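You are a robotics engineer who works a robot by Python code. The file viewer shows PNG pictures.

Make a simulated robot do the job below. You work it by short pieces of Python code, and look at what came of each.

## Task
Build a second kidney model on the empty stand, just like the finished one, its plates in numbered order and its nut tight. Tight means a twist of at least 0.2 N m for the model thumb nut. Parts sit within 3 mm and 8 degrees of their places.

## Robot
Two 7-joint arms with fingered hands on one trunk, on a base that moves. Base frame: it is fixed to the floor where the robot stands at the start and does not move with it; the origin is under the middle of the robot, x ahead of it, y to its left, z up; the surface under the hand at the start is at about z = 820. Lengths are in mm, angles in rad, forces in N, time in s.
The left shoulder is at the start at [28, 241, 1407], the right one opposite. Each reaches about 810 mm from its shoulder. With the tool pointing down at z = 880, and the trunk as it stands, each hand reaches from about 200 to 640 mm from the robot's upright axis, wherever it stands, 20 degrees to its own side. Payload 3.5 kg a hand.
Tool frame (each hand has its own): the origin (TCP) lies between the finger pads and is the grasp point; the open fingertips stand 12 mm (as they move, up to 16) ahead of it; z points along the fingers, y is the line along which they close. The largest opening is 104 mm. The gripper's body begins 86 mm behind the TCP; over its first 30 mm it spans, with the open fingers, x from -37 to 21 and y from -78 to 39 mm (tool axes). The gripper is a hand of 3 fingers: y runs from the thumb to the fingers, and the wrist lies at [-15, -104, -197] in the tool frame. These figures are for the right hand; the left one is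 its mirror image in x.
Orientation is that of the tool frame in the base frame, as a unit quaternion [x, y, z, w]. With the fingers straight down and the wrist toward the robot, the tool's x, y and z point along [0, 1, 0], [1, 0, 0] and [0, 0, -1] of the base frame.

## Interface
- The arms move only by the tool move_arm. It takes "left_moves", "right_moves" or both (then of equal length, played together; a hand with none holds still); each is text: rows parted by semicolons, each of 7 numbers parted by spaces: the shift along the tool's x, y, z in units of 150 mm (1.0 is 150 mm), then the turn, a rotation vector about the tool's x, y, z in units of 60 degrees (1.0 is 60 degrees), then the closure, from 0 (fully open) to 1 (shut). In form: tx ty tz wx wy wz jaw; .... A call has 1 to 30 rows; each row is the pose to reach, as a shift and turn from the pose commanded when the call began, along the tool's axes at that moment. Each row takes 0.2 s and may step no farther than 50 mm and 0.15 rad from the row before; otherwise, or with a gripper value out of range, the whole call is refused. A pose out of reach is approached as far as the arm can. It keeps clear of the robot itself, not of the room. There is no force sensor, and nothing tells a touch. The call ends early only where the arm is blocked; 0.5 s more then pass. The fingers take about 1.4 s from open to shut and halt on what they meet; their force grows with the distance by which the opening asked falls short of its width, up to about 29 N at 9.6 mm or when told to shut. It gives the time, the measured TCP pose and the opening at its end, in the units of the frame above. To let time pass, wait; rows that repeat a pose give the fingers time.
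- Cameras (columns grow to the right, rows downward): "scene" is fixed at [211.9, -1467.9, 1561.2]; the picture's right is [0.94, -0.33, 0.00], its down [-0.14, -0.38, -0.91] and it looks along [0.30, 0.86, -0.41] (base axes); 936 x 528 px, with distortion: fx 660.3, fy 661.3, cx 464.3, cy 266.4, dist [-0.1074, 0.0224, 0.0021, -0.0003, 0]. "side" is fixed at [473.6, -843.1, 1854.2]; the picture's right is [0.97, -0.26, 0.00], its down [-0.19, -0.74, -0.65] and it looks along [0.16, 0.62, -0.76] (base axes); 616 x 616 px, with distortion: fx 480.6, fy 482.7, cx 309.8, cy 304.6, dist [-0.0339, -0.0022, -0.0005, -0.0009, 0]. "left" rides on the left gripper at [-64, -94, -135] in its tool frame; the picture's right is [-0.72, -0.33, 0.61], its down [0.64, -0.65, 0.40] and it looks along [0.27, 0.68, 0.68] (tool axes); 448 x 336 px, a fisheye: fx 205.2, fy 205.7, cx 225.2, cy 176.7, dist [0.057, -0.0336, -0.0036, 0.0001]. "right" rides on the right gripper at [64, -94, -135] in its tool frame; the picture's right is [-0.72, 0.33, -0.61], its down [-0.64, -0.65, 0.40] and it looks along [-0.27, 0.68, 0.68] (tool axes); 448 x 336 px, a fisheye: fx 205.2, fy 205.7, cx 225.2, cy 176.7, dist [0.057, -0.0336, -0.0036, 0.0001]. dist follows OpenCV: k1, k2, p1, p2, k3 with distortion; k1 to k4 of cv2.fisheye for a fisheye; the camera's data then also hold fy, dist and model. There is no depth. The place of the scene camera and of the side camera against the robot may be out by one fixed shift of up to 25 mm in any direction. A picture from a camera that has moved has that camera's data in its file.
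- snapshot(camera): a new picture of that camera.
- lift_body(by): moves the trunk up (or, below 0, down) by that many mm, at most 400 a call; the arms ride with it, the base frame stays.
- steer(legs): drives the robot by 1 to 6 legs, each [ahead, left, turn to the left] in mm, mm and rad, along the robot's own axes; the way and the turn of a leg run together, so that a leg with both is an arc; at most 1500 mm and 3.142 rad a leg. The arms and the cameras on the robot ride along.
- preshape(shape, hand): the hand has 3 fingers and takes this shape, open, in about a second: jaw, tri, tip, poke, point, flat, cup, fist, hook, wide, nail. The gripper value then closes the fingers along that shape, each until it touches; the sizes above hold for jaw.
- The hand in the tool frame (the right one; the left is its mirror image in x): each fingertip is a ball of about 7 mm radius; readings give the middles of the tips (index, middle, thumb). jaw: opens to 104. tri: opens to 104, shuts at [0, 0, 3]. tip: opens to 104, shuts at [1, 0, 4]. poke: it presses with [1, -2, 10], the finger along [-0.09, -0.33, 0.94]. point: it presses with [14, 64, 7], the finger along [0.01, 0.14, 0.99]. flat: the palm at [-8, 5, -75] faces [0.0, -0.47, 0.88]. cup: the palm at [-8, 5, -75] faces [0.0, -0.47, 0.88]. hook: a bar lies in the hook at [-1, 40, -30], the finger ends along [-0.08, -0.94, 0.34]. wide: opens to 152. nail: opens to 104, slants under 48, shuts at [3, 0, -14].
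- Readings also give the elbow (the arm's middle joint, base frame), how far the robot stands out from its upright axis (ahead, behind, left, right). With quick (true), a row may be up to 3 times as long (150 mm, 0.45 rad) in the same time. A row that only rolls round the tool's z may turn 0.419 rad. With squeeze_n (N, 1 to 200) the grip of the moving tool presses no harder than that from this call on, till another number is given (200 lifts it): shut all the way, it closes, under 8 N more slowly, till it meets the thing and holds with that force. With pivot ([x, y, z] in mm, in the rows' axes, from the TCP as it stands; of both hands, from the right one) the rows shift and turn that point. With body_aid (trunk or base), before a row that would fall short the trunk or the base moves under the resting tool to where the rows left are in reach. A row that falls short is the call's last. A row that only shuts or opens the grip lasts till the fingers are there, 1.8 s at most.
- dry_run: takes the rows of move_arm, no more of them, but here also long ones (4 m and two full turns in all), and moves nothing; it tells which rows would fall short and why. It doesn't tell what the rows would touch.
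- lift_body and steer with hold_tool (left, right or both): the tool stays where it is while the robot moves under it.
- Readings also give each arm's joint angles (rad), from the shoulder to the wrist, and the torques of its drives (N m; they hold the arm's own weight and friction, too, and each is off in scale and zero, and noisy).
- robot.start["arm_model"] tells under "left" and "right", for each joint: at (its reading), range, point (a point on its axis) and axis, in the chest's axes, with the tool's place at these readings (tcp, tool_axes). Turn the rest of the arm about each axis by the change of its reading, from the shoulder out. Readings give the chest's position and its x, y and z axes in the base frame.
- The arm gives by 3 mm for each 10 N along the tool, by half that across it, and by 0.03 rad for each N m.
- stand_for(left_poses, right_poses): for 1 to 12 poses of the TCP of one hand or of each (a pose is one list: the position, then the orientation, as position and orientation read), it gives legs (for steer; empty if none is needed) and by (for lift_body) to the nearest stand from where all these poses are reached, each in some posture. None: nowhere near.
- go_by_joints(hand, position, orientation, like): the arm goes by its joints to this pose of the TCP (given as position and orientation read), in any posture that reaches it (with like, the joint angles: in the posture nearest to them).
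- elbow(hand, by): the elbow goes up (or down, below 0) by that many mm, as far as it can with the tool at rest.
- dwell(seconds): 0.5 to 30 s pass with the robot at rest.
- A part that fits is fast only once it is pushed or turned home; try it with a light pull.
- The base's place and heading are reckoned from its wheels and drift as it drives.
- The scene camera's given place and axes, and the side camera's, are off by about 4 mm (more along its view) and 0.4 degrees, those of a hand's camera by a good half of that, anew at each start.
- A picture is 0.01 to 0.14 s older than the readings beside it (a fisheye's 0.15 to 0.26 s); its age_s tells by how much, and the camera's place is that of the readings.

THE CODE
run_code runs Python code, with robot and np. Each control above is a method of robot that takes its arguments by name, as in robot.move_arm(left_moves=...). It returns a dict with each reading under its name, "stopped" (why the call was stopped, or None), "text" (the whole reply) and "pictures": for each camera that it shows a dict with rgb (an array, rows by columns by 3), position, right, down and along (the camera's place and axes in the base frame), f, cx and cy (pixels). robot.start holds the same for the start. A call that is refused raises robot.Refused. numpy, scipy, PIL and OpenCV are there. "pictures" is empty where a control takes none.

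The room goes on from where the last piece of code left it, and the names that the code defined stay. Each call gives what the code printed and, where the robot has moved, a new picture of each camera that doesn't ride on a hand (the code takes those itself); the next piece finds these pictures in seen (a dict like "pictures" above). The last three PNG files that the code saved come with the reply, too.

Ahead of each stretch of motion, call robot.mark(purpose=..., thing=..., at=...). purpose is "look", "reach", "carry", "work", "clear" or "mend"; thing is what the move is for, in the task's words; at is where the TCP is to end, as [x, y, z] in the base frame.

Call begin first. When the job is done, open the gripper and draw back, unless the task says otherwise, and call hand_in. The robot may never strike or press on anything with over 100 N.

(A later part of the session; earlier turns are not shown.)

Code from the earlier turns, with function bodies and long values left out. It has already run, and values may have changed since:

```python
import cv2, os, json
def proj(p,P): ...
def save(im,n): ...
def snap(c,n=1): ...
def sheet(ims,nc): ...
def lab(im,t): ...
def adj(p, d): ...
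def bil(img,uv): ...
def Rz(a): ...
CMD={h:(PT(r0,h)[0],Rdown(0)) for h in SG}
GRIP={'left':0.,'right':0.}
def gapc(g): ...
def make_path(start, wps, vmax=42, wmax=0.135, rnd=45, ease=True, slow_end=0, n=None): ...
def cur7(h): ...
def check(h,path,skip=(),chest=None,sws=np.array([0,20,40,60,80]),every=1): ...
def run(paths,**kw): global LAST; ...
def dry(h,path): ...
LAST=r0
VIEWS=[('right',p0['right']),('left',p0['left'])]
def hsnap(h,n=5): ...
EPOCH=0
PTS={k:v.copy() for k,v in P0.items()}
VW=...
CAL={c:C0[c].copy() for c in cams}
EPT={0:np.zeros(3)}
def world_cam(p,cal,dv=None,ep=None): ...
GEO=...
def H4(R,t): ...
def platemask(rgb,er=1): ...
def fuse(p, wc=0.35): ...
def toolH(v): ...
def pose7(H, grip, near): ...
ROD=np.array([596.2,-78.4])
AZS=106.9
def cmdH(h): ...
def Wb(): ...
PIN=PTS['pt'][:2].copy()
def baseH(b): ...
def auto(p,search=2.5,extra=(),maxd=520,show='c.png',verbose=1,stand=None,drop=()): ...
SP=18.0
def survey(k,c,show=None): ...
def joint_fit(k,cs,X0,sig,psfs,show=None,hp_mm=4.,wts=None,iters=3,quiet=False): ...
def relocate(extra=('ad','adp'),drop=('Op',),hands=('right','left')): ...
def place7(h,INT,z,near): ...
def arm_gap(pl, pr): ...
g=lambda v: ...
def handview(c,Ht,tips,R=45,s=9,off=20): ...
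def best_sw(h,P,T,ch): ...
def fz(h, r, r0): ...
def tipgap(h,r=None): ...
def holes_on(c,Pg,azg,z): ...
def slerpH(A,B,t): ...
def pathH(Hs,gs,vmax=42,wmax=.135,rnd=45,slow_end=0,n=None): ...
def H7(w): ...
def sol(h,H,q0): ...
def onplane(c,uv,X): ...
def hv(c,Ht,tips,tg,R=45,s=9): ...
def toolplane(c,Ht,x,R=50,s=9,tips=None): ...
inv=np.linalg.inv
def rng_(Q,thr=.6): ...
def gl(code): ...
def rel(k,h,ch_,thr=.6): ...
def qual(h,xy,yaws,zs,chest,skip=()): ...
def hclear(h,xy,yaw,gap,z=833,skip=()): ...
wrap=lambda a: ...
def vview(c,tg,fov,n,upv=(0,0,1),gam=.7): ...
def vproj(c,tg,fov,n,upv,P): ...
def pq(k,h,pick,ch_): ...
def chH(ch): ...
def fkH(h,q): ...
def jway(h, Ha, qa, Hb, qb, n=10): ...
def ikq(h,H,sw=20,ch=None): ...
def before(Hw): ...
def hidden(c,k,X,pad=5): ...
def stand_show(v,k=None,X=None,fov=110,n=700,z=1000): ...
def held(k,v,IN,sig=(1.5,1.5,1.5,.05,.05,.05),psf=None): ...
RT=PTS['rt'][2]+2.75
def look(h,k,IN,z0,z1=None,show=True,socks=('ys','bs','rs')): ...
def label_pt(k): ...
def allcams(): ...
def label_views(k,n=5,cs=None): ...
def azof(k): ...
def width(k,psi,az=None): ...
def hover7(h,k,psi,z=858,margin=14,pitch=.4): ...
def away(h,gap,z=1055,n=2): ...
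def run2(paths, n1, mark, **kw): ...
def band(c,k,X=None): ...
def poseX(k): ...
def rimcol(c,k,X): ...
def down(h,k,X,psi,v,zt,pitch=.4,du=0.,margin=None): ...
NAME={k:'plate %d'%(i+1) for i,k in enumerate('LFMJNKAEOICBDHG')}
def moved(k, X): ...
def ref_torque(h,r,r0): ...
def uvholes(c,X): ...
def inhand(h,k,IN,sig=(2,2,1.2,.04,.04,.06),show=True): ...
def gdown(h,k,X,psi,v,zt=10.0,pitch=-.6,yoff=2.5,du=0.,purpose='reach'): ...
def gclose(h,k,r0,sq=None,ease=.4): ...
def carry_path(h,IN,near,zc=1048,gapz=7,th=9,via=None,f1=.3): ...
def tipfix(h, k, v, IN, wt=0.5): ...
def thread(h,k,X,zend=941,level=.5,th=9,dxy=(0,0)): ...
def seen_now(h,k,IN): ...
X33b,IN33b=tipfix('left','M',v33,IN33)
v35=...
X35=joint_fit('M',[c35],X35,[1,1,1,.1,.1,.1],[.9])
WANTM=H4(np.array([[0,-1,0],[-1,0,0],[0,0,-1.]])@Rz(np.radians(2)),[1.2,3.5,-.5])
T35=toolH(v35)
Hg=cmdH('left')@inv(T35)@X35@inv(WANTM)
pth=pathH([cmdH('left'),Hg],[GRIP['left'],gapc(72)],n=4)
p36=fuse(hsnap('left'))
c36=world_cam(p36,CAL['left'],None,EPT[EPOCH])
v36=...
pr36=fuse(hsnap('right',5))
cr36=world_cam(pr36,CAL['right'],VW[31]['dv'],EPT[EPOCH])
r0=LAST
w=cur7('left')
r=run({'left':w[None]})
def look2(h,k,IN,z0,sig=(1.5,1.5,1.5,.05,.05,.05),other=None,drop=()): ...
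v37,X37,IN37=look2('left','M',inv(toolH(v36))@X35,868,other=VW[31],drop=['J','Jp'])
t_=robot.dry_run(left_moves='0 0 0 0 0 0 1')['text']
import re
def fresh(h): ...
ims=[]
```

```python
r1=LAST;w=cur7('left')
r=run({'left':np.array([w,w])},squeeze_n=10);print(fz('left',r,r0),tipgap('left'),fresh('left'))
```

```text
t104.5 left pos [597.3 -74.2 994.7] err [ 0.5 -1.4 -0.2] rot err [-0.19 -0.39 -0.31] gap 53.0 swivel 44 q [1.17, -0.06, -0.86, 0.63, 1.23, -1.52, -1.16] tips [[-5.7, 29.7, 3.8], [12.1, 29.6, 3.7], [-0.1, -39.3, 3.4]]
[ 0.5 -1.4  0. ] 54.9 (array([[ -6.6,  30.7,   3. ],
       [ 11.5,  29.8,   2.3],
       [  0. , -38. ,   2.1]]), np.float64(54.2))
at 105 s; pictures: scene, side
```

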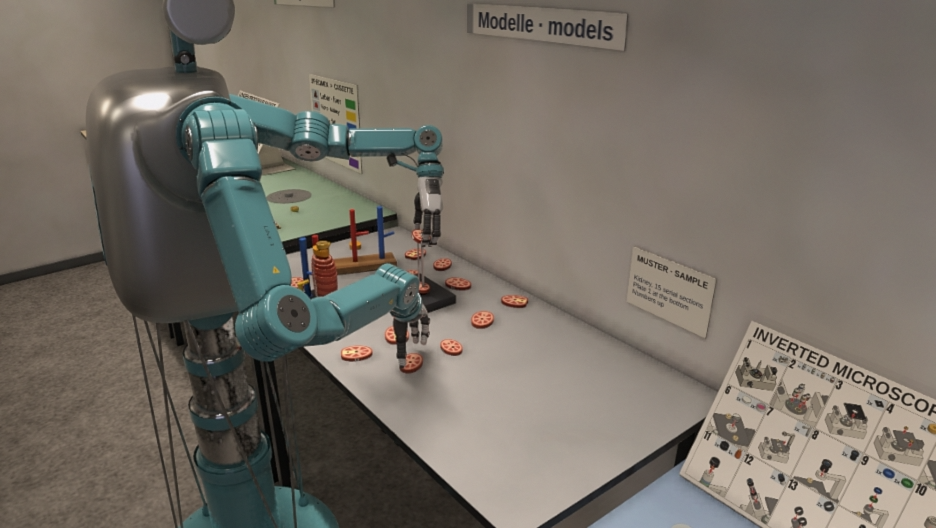

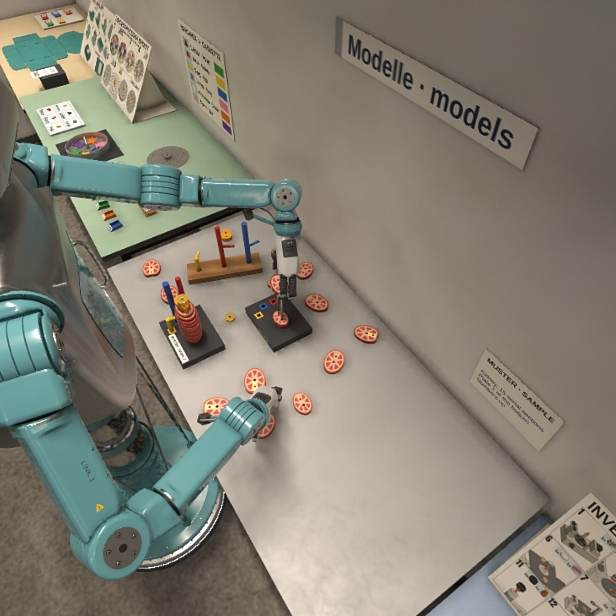

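```python
v38,X38,IN38=look2('left','M',IN37,868,other=VW[31],drop=['J','Jp'])
Xc=X38.copy();Xc[:3,3]-=(X38@[0,0,-4.5,1])[:3]*[0,0,0]
# keep the middle of the main hole where it is, lift 5 mm, level and turn
m0=(X38@[0,0,-4.5,1])[:3];Xt=H4(Rz(np.radians(AZS)),[*(m0[:2]*.5+ROD*.5),1002.5])
Hs=[]
for t in(0,.25,.5,.75,1):
    A_=slerpH(X38@H4(np.eye(3),[0,0,-4.5]),Xt@H4(np.eye(3),[0,0,-4.5]),t)@H4(np.eye(3),[0,0,4.5]);A_[2,3]+=1.0*np.sin(np.pi*t)
    Hs.append(inv(Wb())@A_@inv(X38)@Wb()@cmdH('left'))
pth=np.array([pose7(H,1,-80) for H in Hs[1:]]);print(pth.round(1))
```

```text
ZT 829.57+-0.57 rms 0.54 rod [ 597.81  -79.05 1004.98] az 107.9 sp 18.04 stand z 844.38 cal {'l': [1.5, -2.0, 4.8], 'r': [0.4, -0.4, 0.8]}
39 left dv [ 0.18 -0.62  0.11] [-0.08 -0.01  0.01] n 8 0 6 rms 0.61 {}
epochs {2: ([1.0, -2.2], 0.08), 3: ([1.9, -1.7], -0.13)}
shift [ 0.11 -0.1   0.28] +- [0.29 0.2  0.43] turn [-0.64  0.    0.88] +- [0.39 0.35 0.18] rms [(1764, 0.73)]
in hand [-0.49  0.93 -2.19] tilt in hand [-1.4 -1. ] | hole - rod [0.64 0.32] z top 997.5 turn [  6.96   8.57 -12.42] tool-cmd [ 0.03 -1.63  0.55]
mid hole - rod [0.04 0.93] pin hole - pin [3.46 2.11 0.3 ]
[[596.6 -72.8 996.8 -83.4  -7.    7.5   1. ]
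 [596.4 -72.8 998.2 -80.5  -5.1   5.5   1. ]
 [596.2 -72.9 999.1 -77.5  -3.3   3.4   1. ]
 [596.  -73.  999.6 -74.5  -1.7   1.2   1. ]]
at 105 s; pictures: b.png, a.png
```

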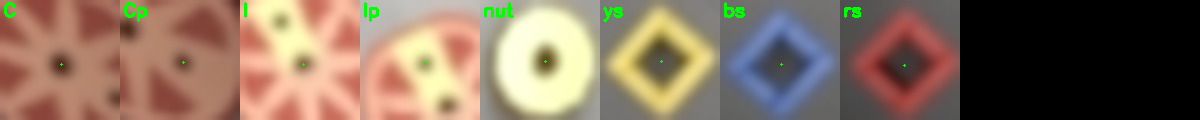

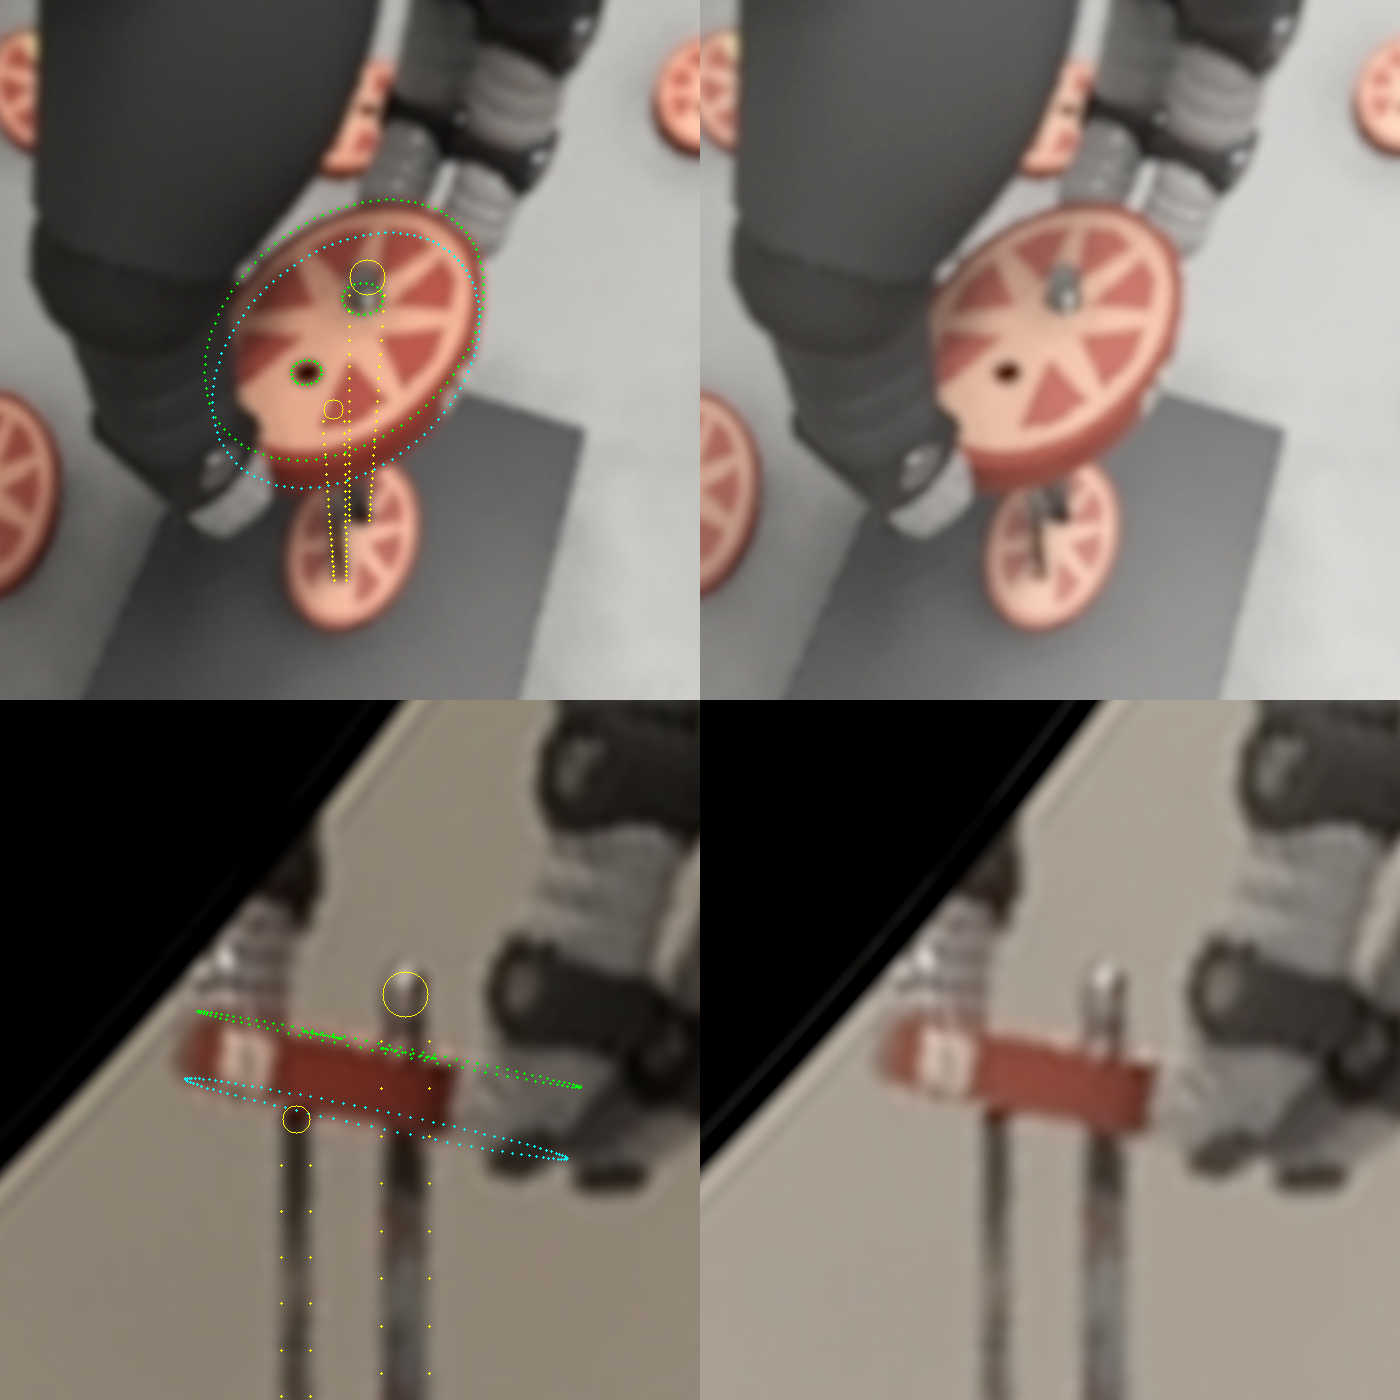

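```python
for j in (38,39):
    VW[j]['obs']={};VW[j]['edges']=[];VW[j]['rods']=[]
r0=LAST;pth[:,4]+=np.array([.2,.4,.6,.8]);pth[:,5]-=np.array([.2,.4,.6,.8])
r=run({'left':pth});print(fz('left',r,r0),tipgap('left'))
v39,X39,IN39=look2('left','M',IN38,868,other=VW[31],drop=['J','Jp'])
```

```text
t105.9 left pos [ 595.2  -73.7 1000.7] err [-0.8 -0.7  1.1] rot err [-0.07 -0.46 -0.2 ] gap 52.0 swivel 43 q [0.96, 0.18, -0.82, 1.17, 1.21, -1.34, -0.85] tips [[-5.7, 29.7, 3.8], [11.8, 27.7, 4.2], [-0.1, -39.3, 3.4]]
[-1.1  1.6 -1.4] 54.0
ZT 829.45+-0.58 rms 0.53 rod [ 597.76  -79.09 1004.85] az 107.9 sp 18.04 stand z 844.25 cal {'l': [1.6, -2.0, 4.8], 'r': [0.3, -0.3, 0.9]}
40 left dv [ 0.06 -0.66  0.34] [-0.08 -0.03 -0.03] n 10 0 6 rms 0.16 {}
epochs {2: ([1.0, -2.2], 0.08), 3: ([1.8, -1.7], -0.13)}
shift [ 0.49  0.33 -0.34] +- [0.33 0.2  0.48] turn [ 2.72 -1.32 -0.19] +- [0.4  0.38 0.19] rms [(1533, 0.91)]
in hand [-0.84  0.45 -1.83] tilt in hand [1.4 0.2] | hole - rod [-1.37  1.44] z top 1002.5 turn [-0.14  2.03 -0.23] tool-cmd [-0.58 -1.    1.08]
mid hole - rod [-1.53  1.43] pin hole - pin [-1.6   1.4   2.63]
at 106 s; pictures: scene, side, b.png, a.png
```

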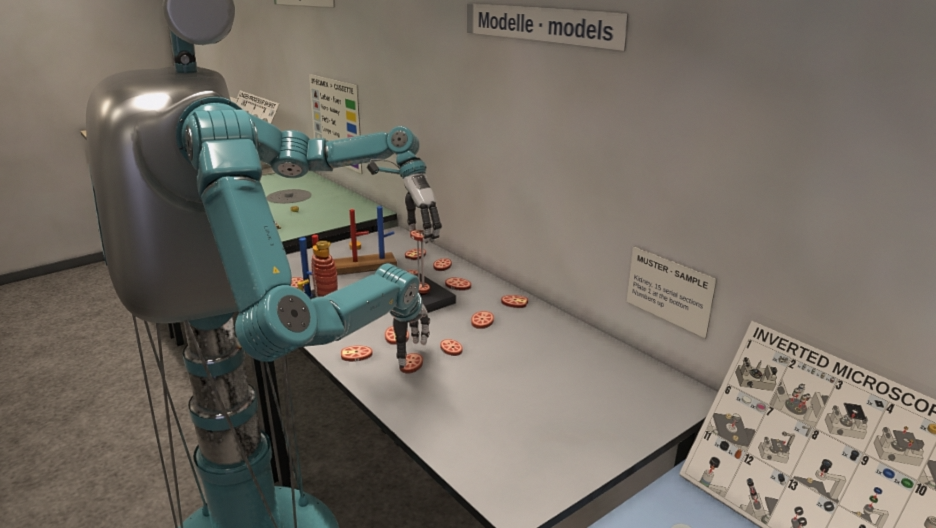

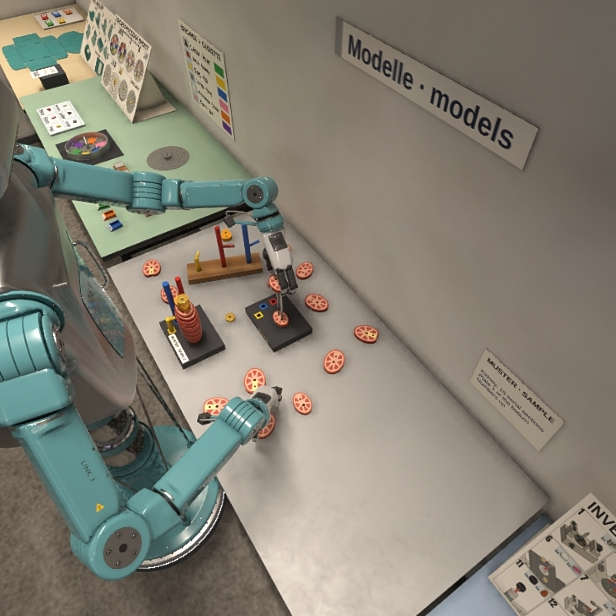

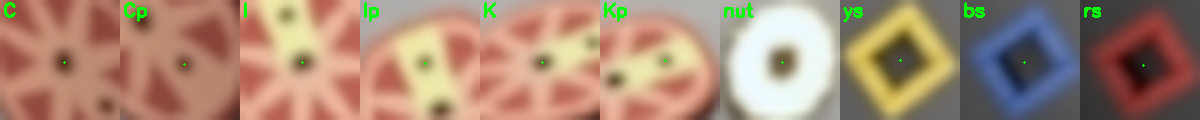

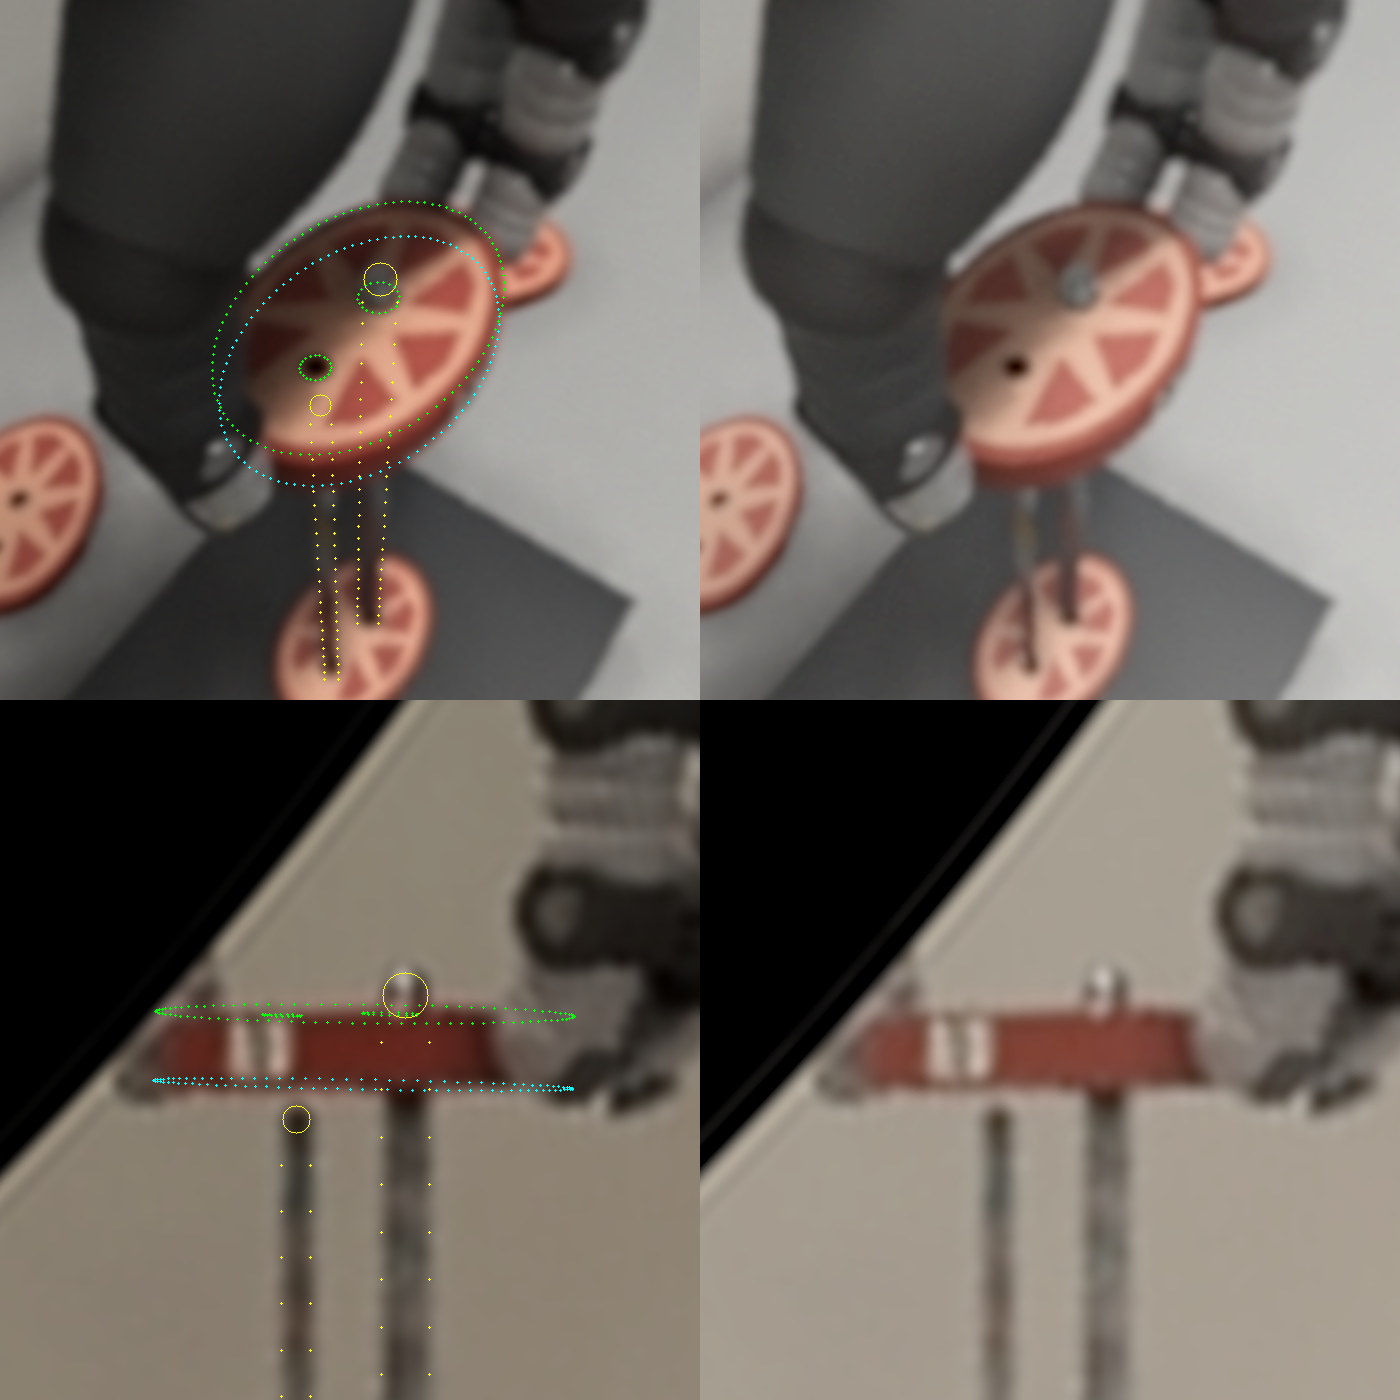

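```python
VW[-1]['obs']={};VW[-1]['edges']=[];VW[-1]['rods']=[]
r0=LAST;w=cur7('left');w[:2]+=[1.25,-1.15];w[3]+=.2
r=run({'left':np.array([w+np.r_[0,0,d,0,0,0,0] for d in(0,-1.5,-3.5,-5.5)])});print(fz('left',r,r0),tipgap('left'))
v40,X40,IN40=look2('left','M',IN39,868,other=VW[31],drop=['J','Jp'])
```

```text
t106.9 left pos [597.  -74.7 996.2] err [-0.3 -0.6  2.1] rot err [ 0.05 -0.44  0.05] gap 51.1 swivel 43 q [0.96, 0.17, -0.83, 1.16, 1.21, -1.32, -0.86] tips [[-6.6, 30.0, 3.5], [11.4, 28.0, 4.0], [0.1, -39.9, 3.3]]
[-2.2  0.5  1.1] 54.9
ZT 829.46+-0.58 rms 0.53 rod [ 597.69  -79.09 1004.85] az 107.9 sp 18.04 stand z 844.29 cal {'l': [1.6, -2.0, 4.7], 'r': [0.3, -0.3, 0.9]}
41 left dv [ 0.08 -0.22  1.12] [-0.04  0.01  0.06] n 11 0 8 rms 0.31 {}
epochs {2: ([1.0, -2.1], 0.07), 3: ([1.8, -1.7], -0.12)}
shift [0.31 0.28 0.23] +- [0.34 0.23 0.47] turn [ 0.58 -0.22  0.01] +- [0.39 0.38 0.2 ] rms [(1546, 0.91)]
in hand [-1.13  0.15 -2.06] tilt in hand [2.  0.4] | hole - rod [-0.19  1.07] z top 998.5 turn [-0.01  2.69  0.24] tool-cmd [-0.33 -0.5   2.39]
mid hole - rod [-0.4   1.06] pin hole - pin [-0.66  1.   -1.22]
at 107 s; pictures: scene, side, b.png, a.png
```

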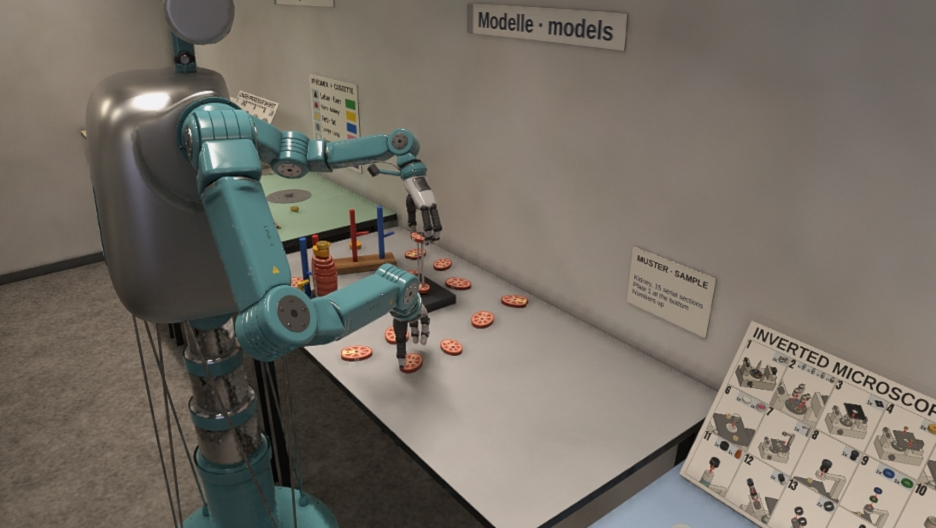

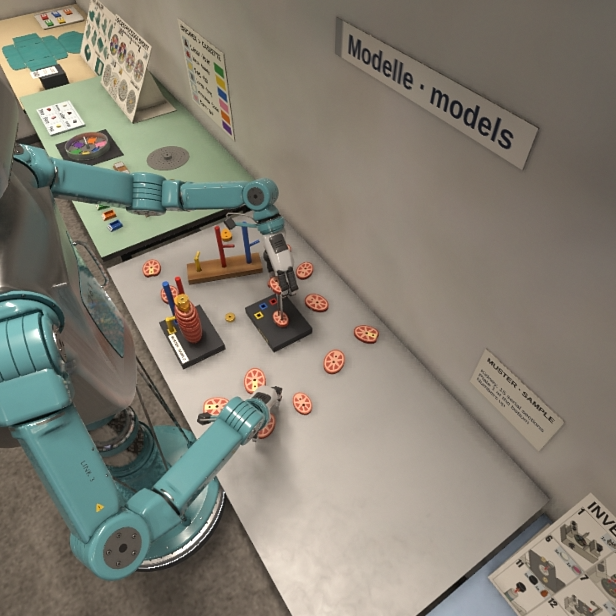

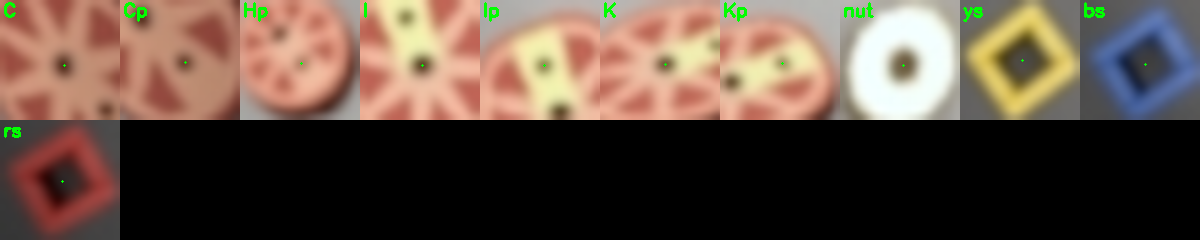

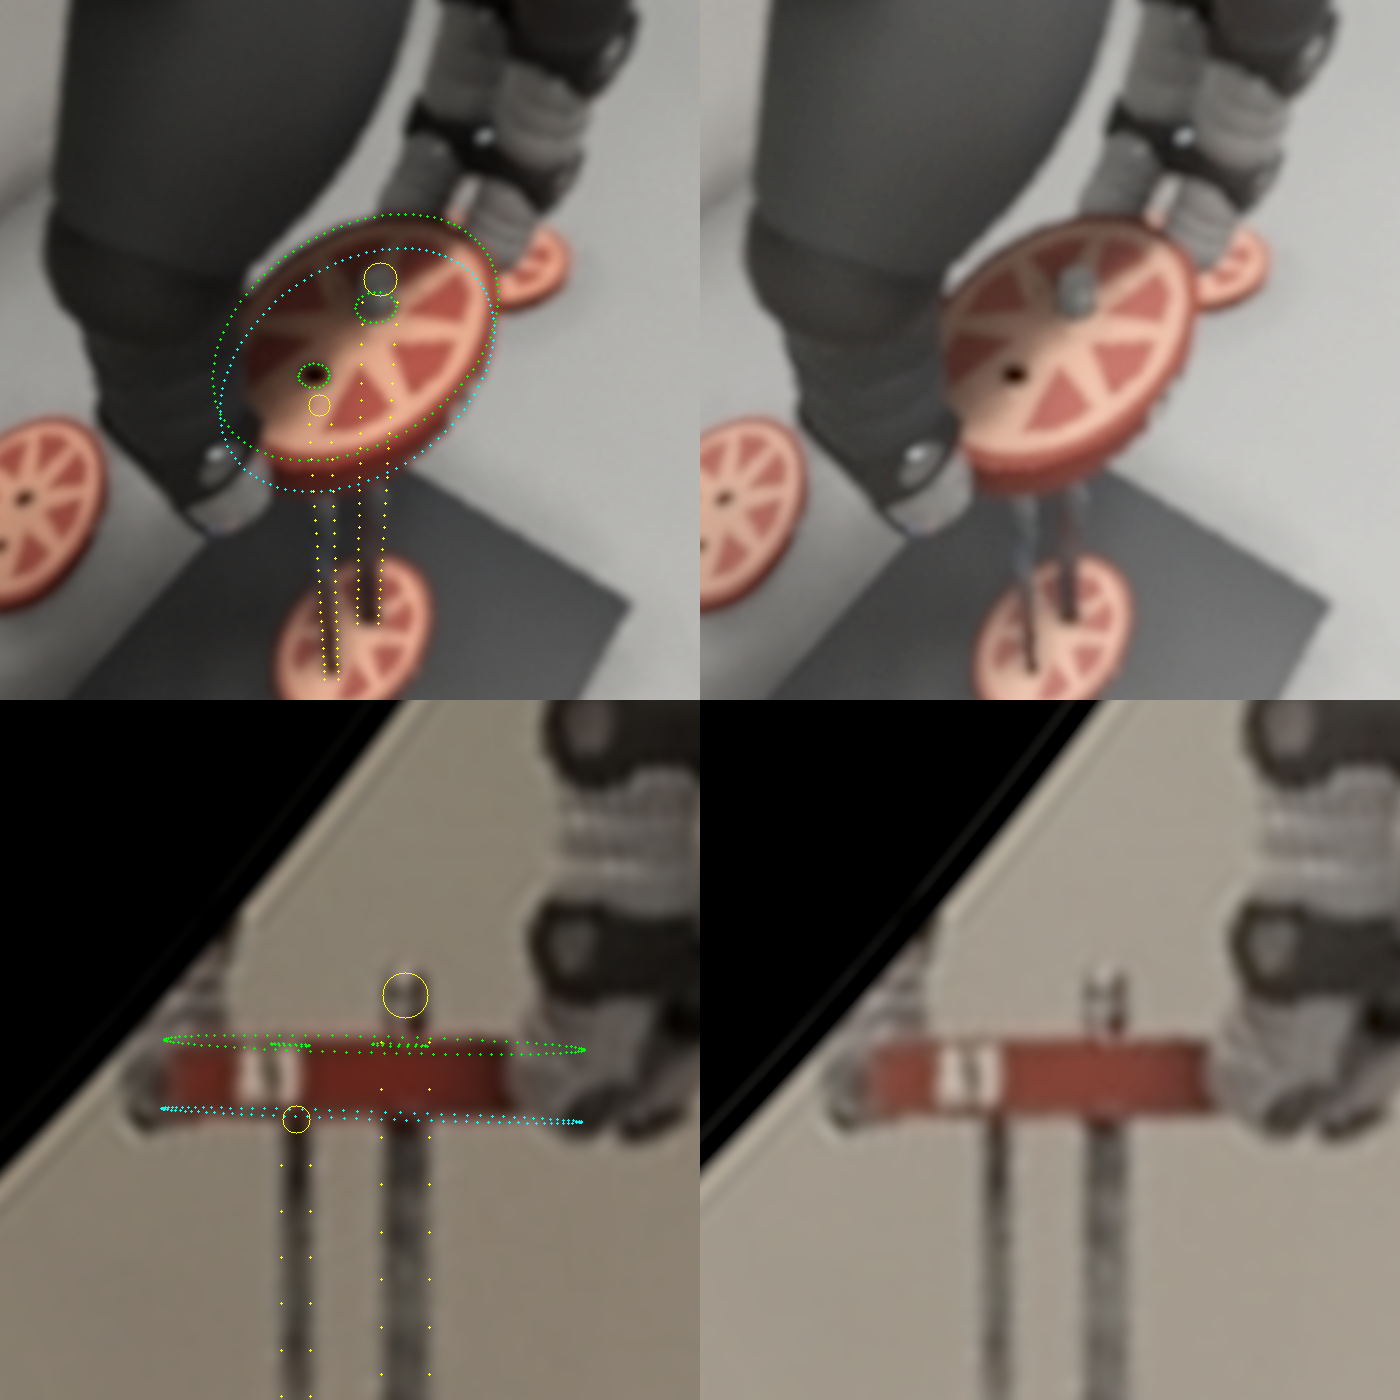

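```python
VW[-1]['obs']={};VW[-1]['edges']=[];VW[-1]['rods']=[]
r0=LAST;w=cur7('left');w[:2]+=[.1,-.6]
r=run({'left':np.array([w+np.r_[0,0,d,0,0,0,0] for d in(-1.5,-3.5,-6)])});print(fz('left',r,r0),tipgap('left'))
IN41=inhand('left','M',IN40,(1.5,1.5,1.5,.05,.05,.05),show=False)
if abs(IN41[2,3]-IN40[2,3])<1.3 and LAST['left_position'][2]-CMD['left'][0][2]<3:
    robot.mark(purpose='carry',thing='plate 3',at=[float(w[0]),float(w[1]),939.5])
    w=cur7('left');r=run({'left':np.array([np.r_[w[:2],z,w[3:]] for z in(983,972,956,944,939.5)])});print(fz('left',r,r0),tipgap('left'))
p_=seen_now('left','M',IN41)
```

```text
t107.8 left pos [597.1 -74.4 989.4] err [-0.3  0.3  1.3] rot err [ 0.05 -0.44  0.18] gap 51.0 swivel 43 q [0.95, 0.17, -0.83, 1.14, 1.2, -1.31, -0.87] tips [[-6.6, 30.0, 3.5], [11.4, 28.0, 4.0], [0.1, -39.9, 3.3]]
[0.2 1.4 0.3] 54.9
shift [1.67 0.69 2.05] +- [0.38 0.25 0.51] turn [-1.18 -2.42  0.78] +- [0.46 0.38 0.21] rms [(1405, 0.98)]
in hand [-1.83 -1.47 -4.15] yaw -176.8 tilt [0.9 2.9] | tips from rim [7.4, 8.6, 3.6] above top [-6.1 -6.4 -9.4] holes px [[229.57, 219.13], [237.86, 236.46]]
at 108 s; pictures: scene, side, a.png
```

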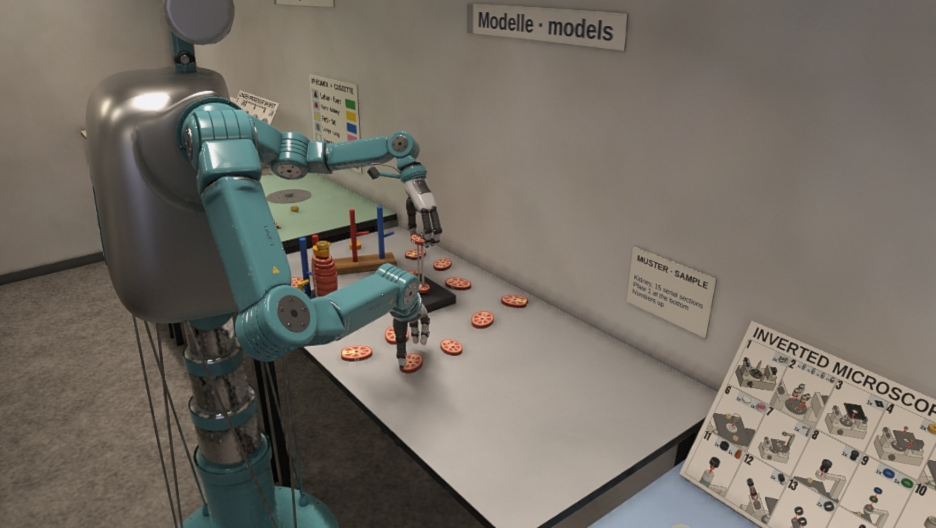

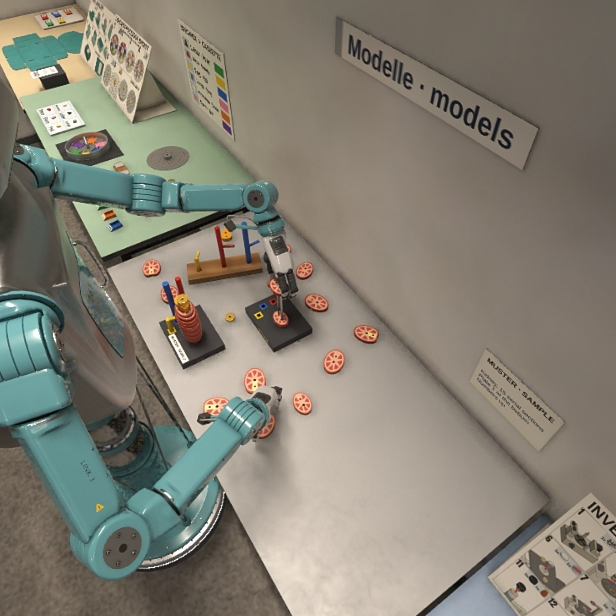

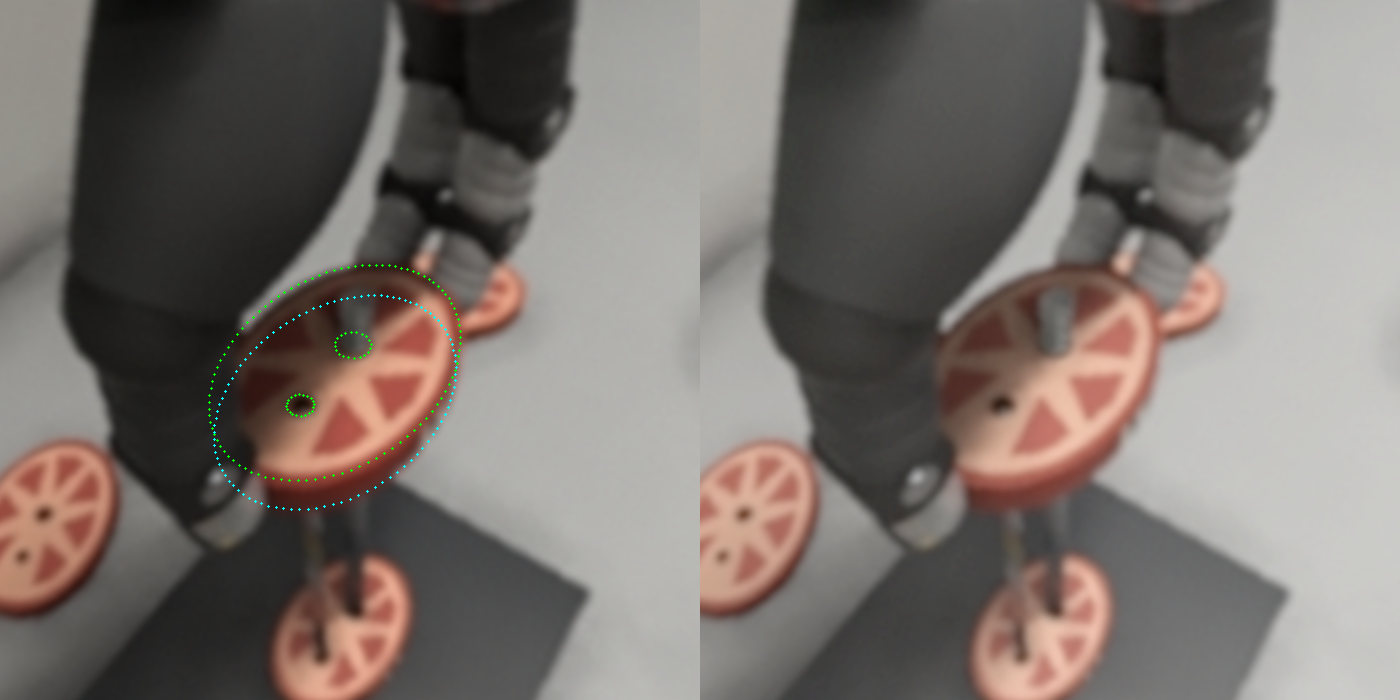

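```python
print(uvholes(v40['c'],X40))
def slip(pa,pb,k,X,c):
    # shift of the plate's face between two pictures of the hand camera that holds it (px)
    t=np.linspace(0,6.28,60);P=np.c_[GEO[k][2]+(GEO[k][0]/2+1)*np.cos(t),(GEO[k][1]/2+1)*np.sin(t),0*t,0*t+1]@X.T;m=np.zeros(pa['rgb'].shape[:2],np.uint8);cv2.fillPoly(m,[proj(c,P[:,:3]).round().astype(np.int32)],1)
    f=lambda p:(lambda g:g-cv2.GaussianBlur(g,(0,0),3))(np.log(p['rgb'][...,1].astype(np.float32)+15))
    a,b=f(pa),f(pb);m=(m>0)&platemask(pa['rgb'].astype(np.float32),0).astype(bool)&platemask(pb['rgb'].astype(np.float32),0).astype(bool);ys,xs=np.nonzero(m)
    from scipy.optimize import minimize
    cost=lambda z:-np.corrcoef(a[ys,xs],bil(b,np.c_[xs+z[0],ys+z[1]]))[0,1]
    z=min([(x,y) for x in range(-5,6) for y in range(-5,6)],key=cost);o=minimize(cost,z,method='Nelder-Mead',options=dict(initial_simplex=[z,(z[0]+.5,z[1]),(z[0],z[1]+.5)],xatol=.02));return o.x.round(2),round(-o.fun,2)
s_px=slip(v40['p'],p_,'M',X40,v40['c']);print(s_px)
po=fuse(hsnap('right'));co=world_cam(po,CAL['right'],VW[31]['dv'],EPT[EPOCH]);save(stand_show(dict(c=co),None,None,90,600,995),'b.png')
if np.abs(s_px[0]).max()<.8:
    w=cur7('left');robot.mark(purpose='carry',thing='plate 3',at=[float(w[0]),float(w[1]),939.5])
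    r=run({'left':np.array([np.r_[w[:2],z,w[3:]] for z in(983,972,956,944,939.5)])});print(fz('left',r,r0),tipgap('left'))
    p_=seen_now('left','M',IN40);print(slip(v40['p'],p_,'M',X40,v40['c']))
```

```text
[[229.8, 218.72], [238.33, 236.12]]
(array([-0.11,  0.09]), np.float64(0.94))
t109.3 left pos [597.  -76.1 940.3] err [-0.4 -1.4  0.8] rot err [ 0.04 -0.33  0.18] gap 51.8 swivel 42 q [0.91, 0.13, -0.84, 1.01, 1.19, -1.23, -0.98] tips [[-6.6, 30.0, 3.5], [11.4, 28.0, 4.0], [0.1, -39.9, 3.3]]
[-3.   2.3  2.7] 54.9
(array([0.49, 0.32]), np.float64(0.92))
at 109 s; pictures: scene, side, b.png, a.png
```

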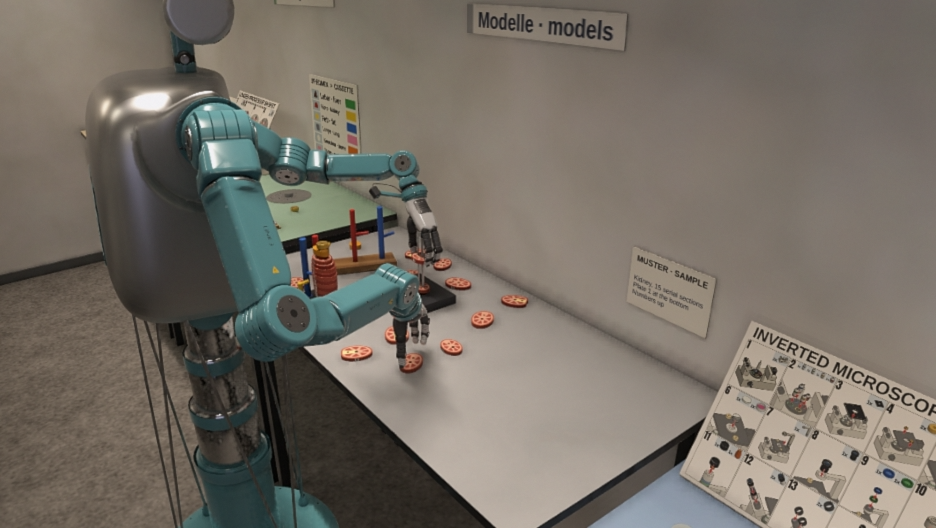

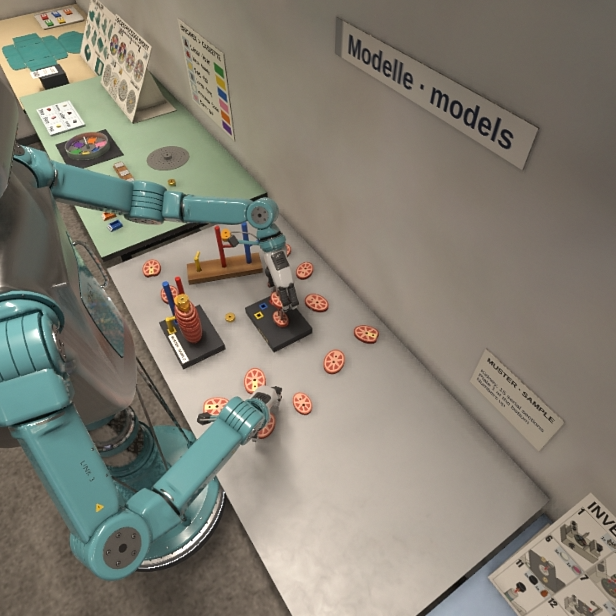

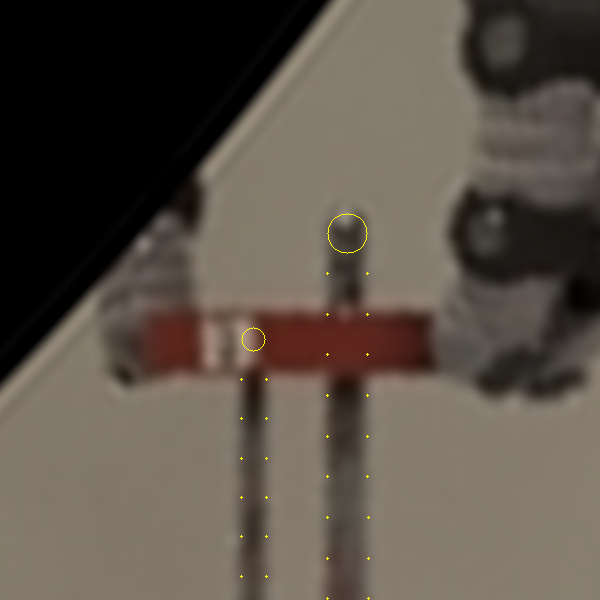

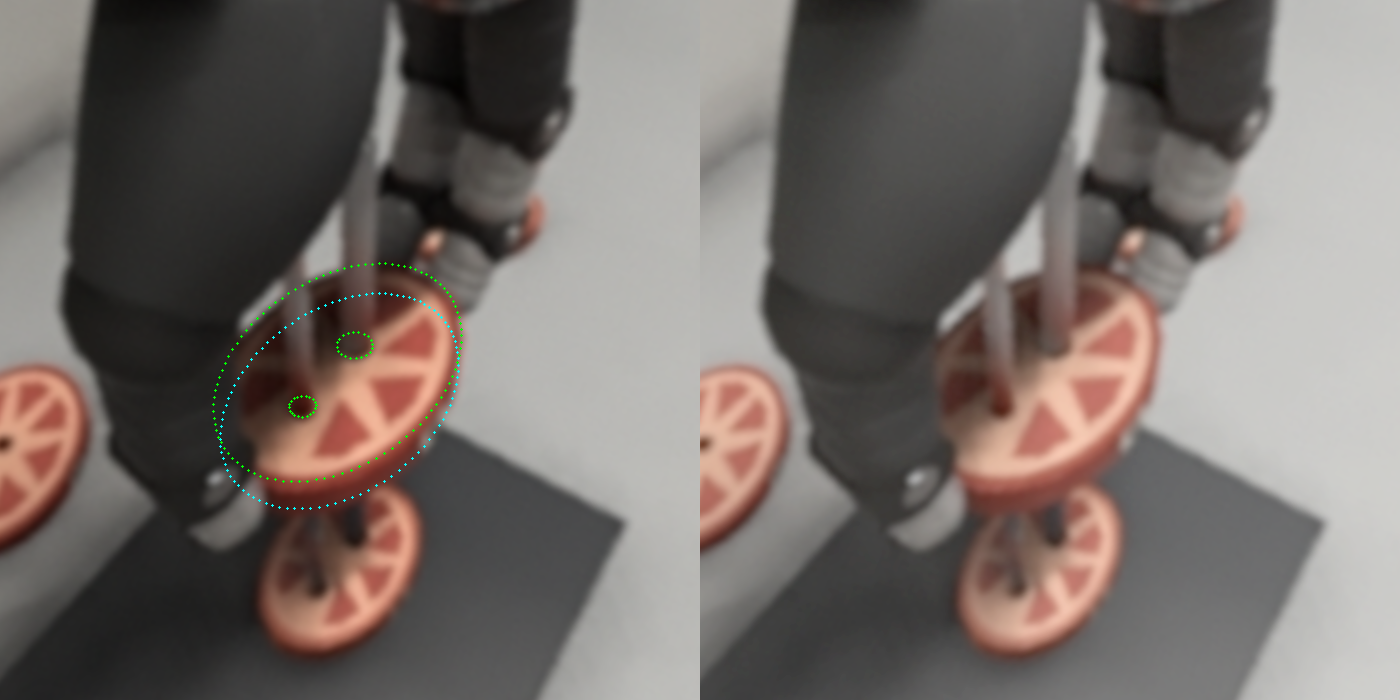

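```python
def release(h,k,gap,z=1052,n=2):
    op,up_=away(h,gap,z,n);robot.mark(purpose='clear',thing=NAME[k],at=[float(x) for x in up_[:3]])
    return run({h:np.vstack([op,make_path(op[-1],[up_])])})
release('left','M',78)
hn=hover7('left','N',azof('N')-182,z=852,pitch=-.6);a_=hn.copy();a_[2]=1040
pl_=make_path(cur7('left'),[a_,hn],rnd=60);check('left',pl_,every=2);print(hn)
save(sheet([vview(adj(snap('scene',3),CAL['scene']),np.r_[ROD,900],200,600),vview(world_cam(fuse(hsnap('right')),CAL['right'],VW[31]['dv'],EPT[EPOCH]),np.r_[ROD,865],100,600)],2),'a.png')
```

```text
t112.0 left pos [ 597.7  -75.  1054.3] err [ 0.3 -0.3  2.3] rot err [ 0.05 -0.44  0.18] gap 80.8 swivel 43 q [1.03, 0.18, -0.79, 1.24, 1.22, -1.43, -0.76] tips [[-5.2, 46.0, 4.0], [11.3, 46.0, 3.6], [-0.1, -45.8, 3.5]]
0 [584, -66, 1051, -75] d494 hand 42 rod mar [0.18, 0.34, 0.53, 0.73, 0.79] arm [80, 108, 153, 193, 211] torso 195
2 [527, -27, 1049, -76] d440 hand 50 rod mar [0.02, 0.22, 0.45, 0.71, 0.89] arm [59, 106, 168, 193, 216] torso 224
4 [461, 17, 1046, -78] d384 hand 91 snut mar [-0.13, 0.1, 0.37, 0.61, 0.61] arm [68, 129, 185, 202, 214] torso 190
6 [395, 61, 1044, -79] d336 hand 51 sred mar [-0.28, -0.0, 0.3, 0.4, 0.4] arm [96, 159, 172, 220, 233] torso 178
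8 [330, 105, 1036, -81] d303 hand 45 sred mar [-0.41, -0.11, 0.2, 0.27, 0.27] arm [129, 146, 158, 218, 267] torso 189
10 [304, 122, 969, -82] d323 hand 42 sred mar [-0.32, -0.05, 0.24, 0.35, 0.35] arm [140, 148, 150, 198, 245] torso 197
12 [304, 122, 890, -82] d371 hand 40 sred mar [-0.1, 0.12, 0.38, 0.55, 0.55] arm [148, 159, 149, 178, 196] torso 199
14 [304, 122, 852, -82] d397 hand 36 sbase mar [0.0, 0.21, 0.45, 0.67, 0.67] arm [141, 153, 148, 162, 167] torso 200
[304.441 121.568 852.    -81.577   0.     -0.6     0.212]
at 112 s; pictures: scene, side, a.png
```

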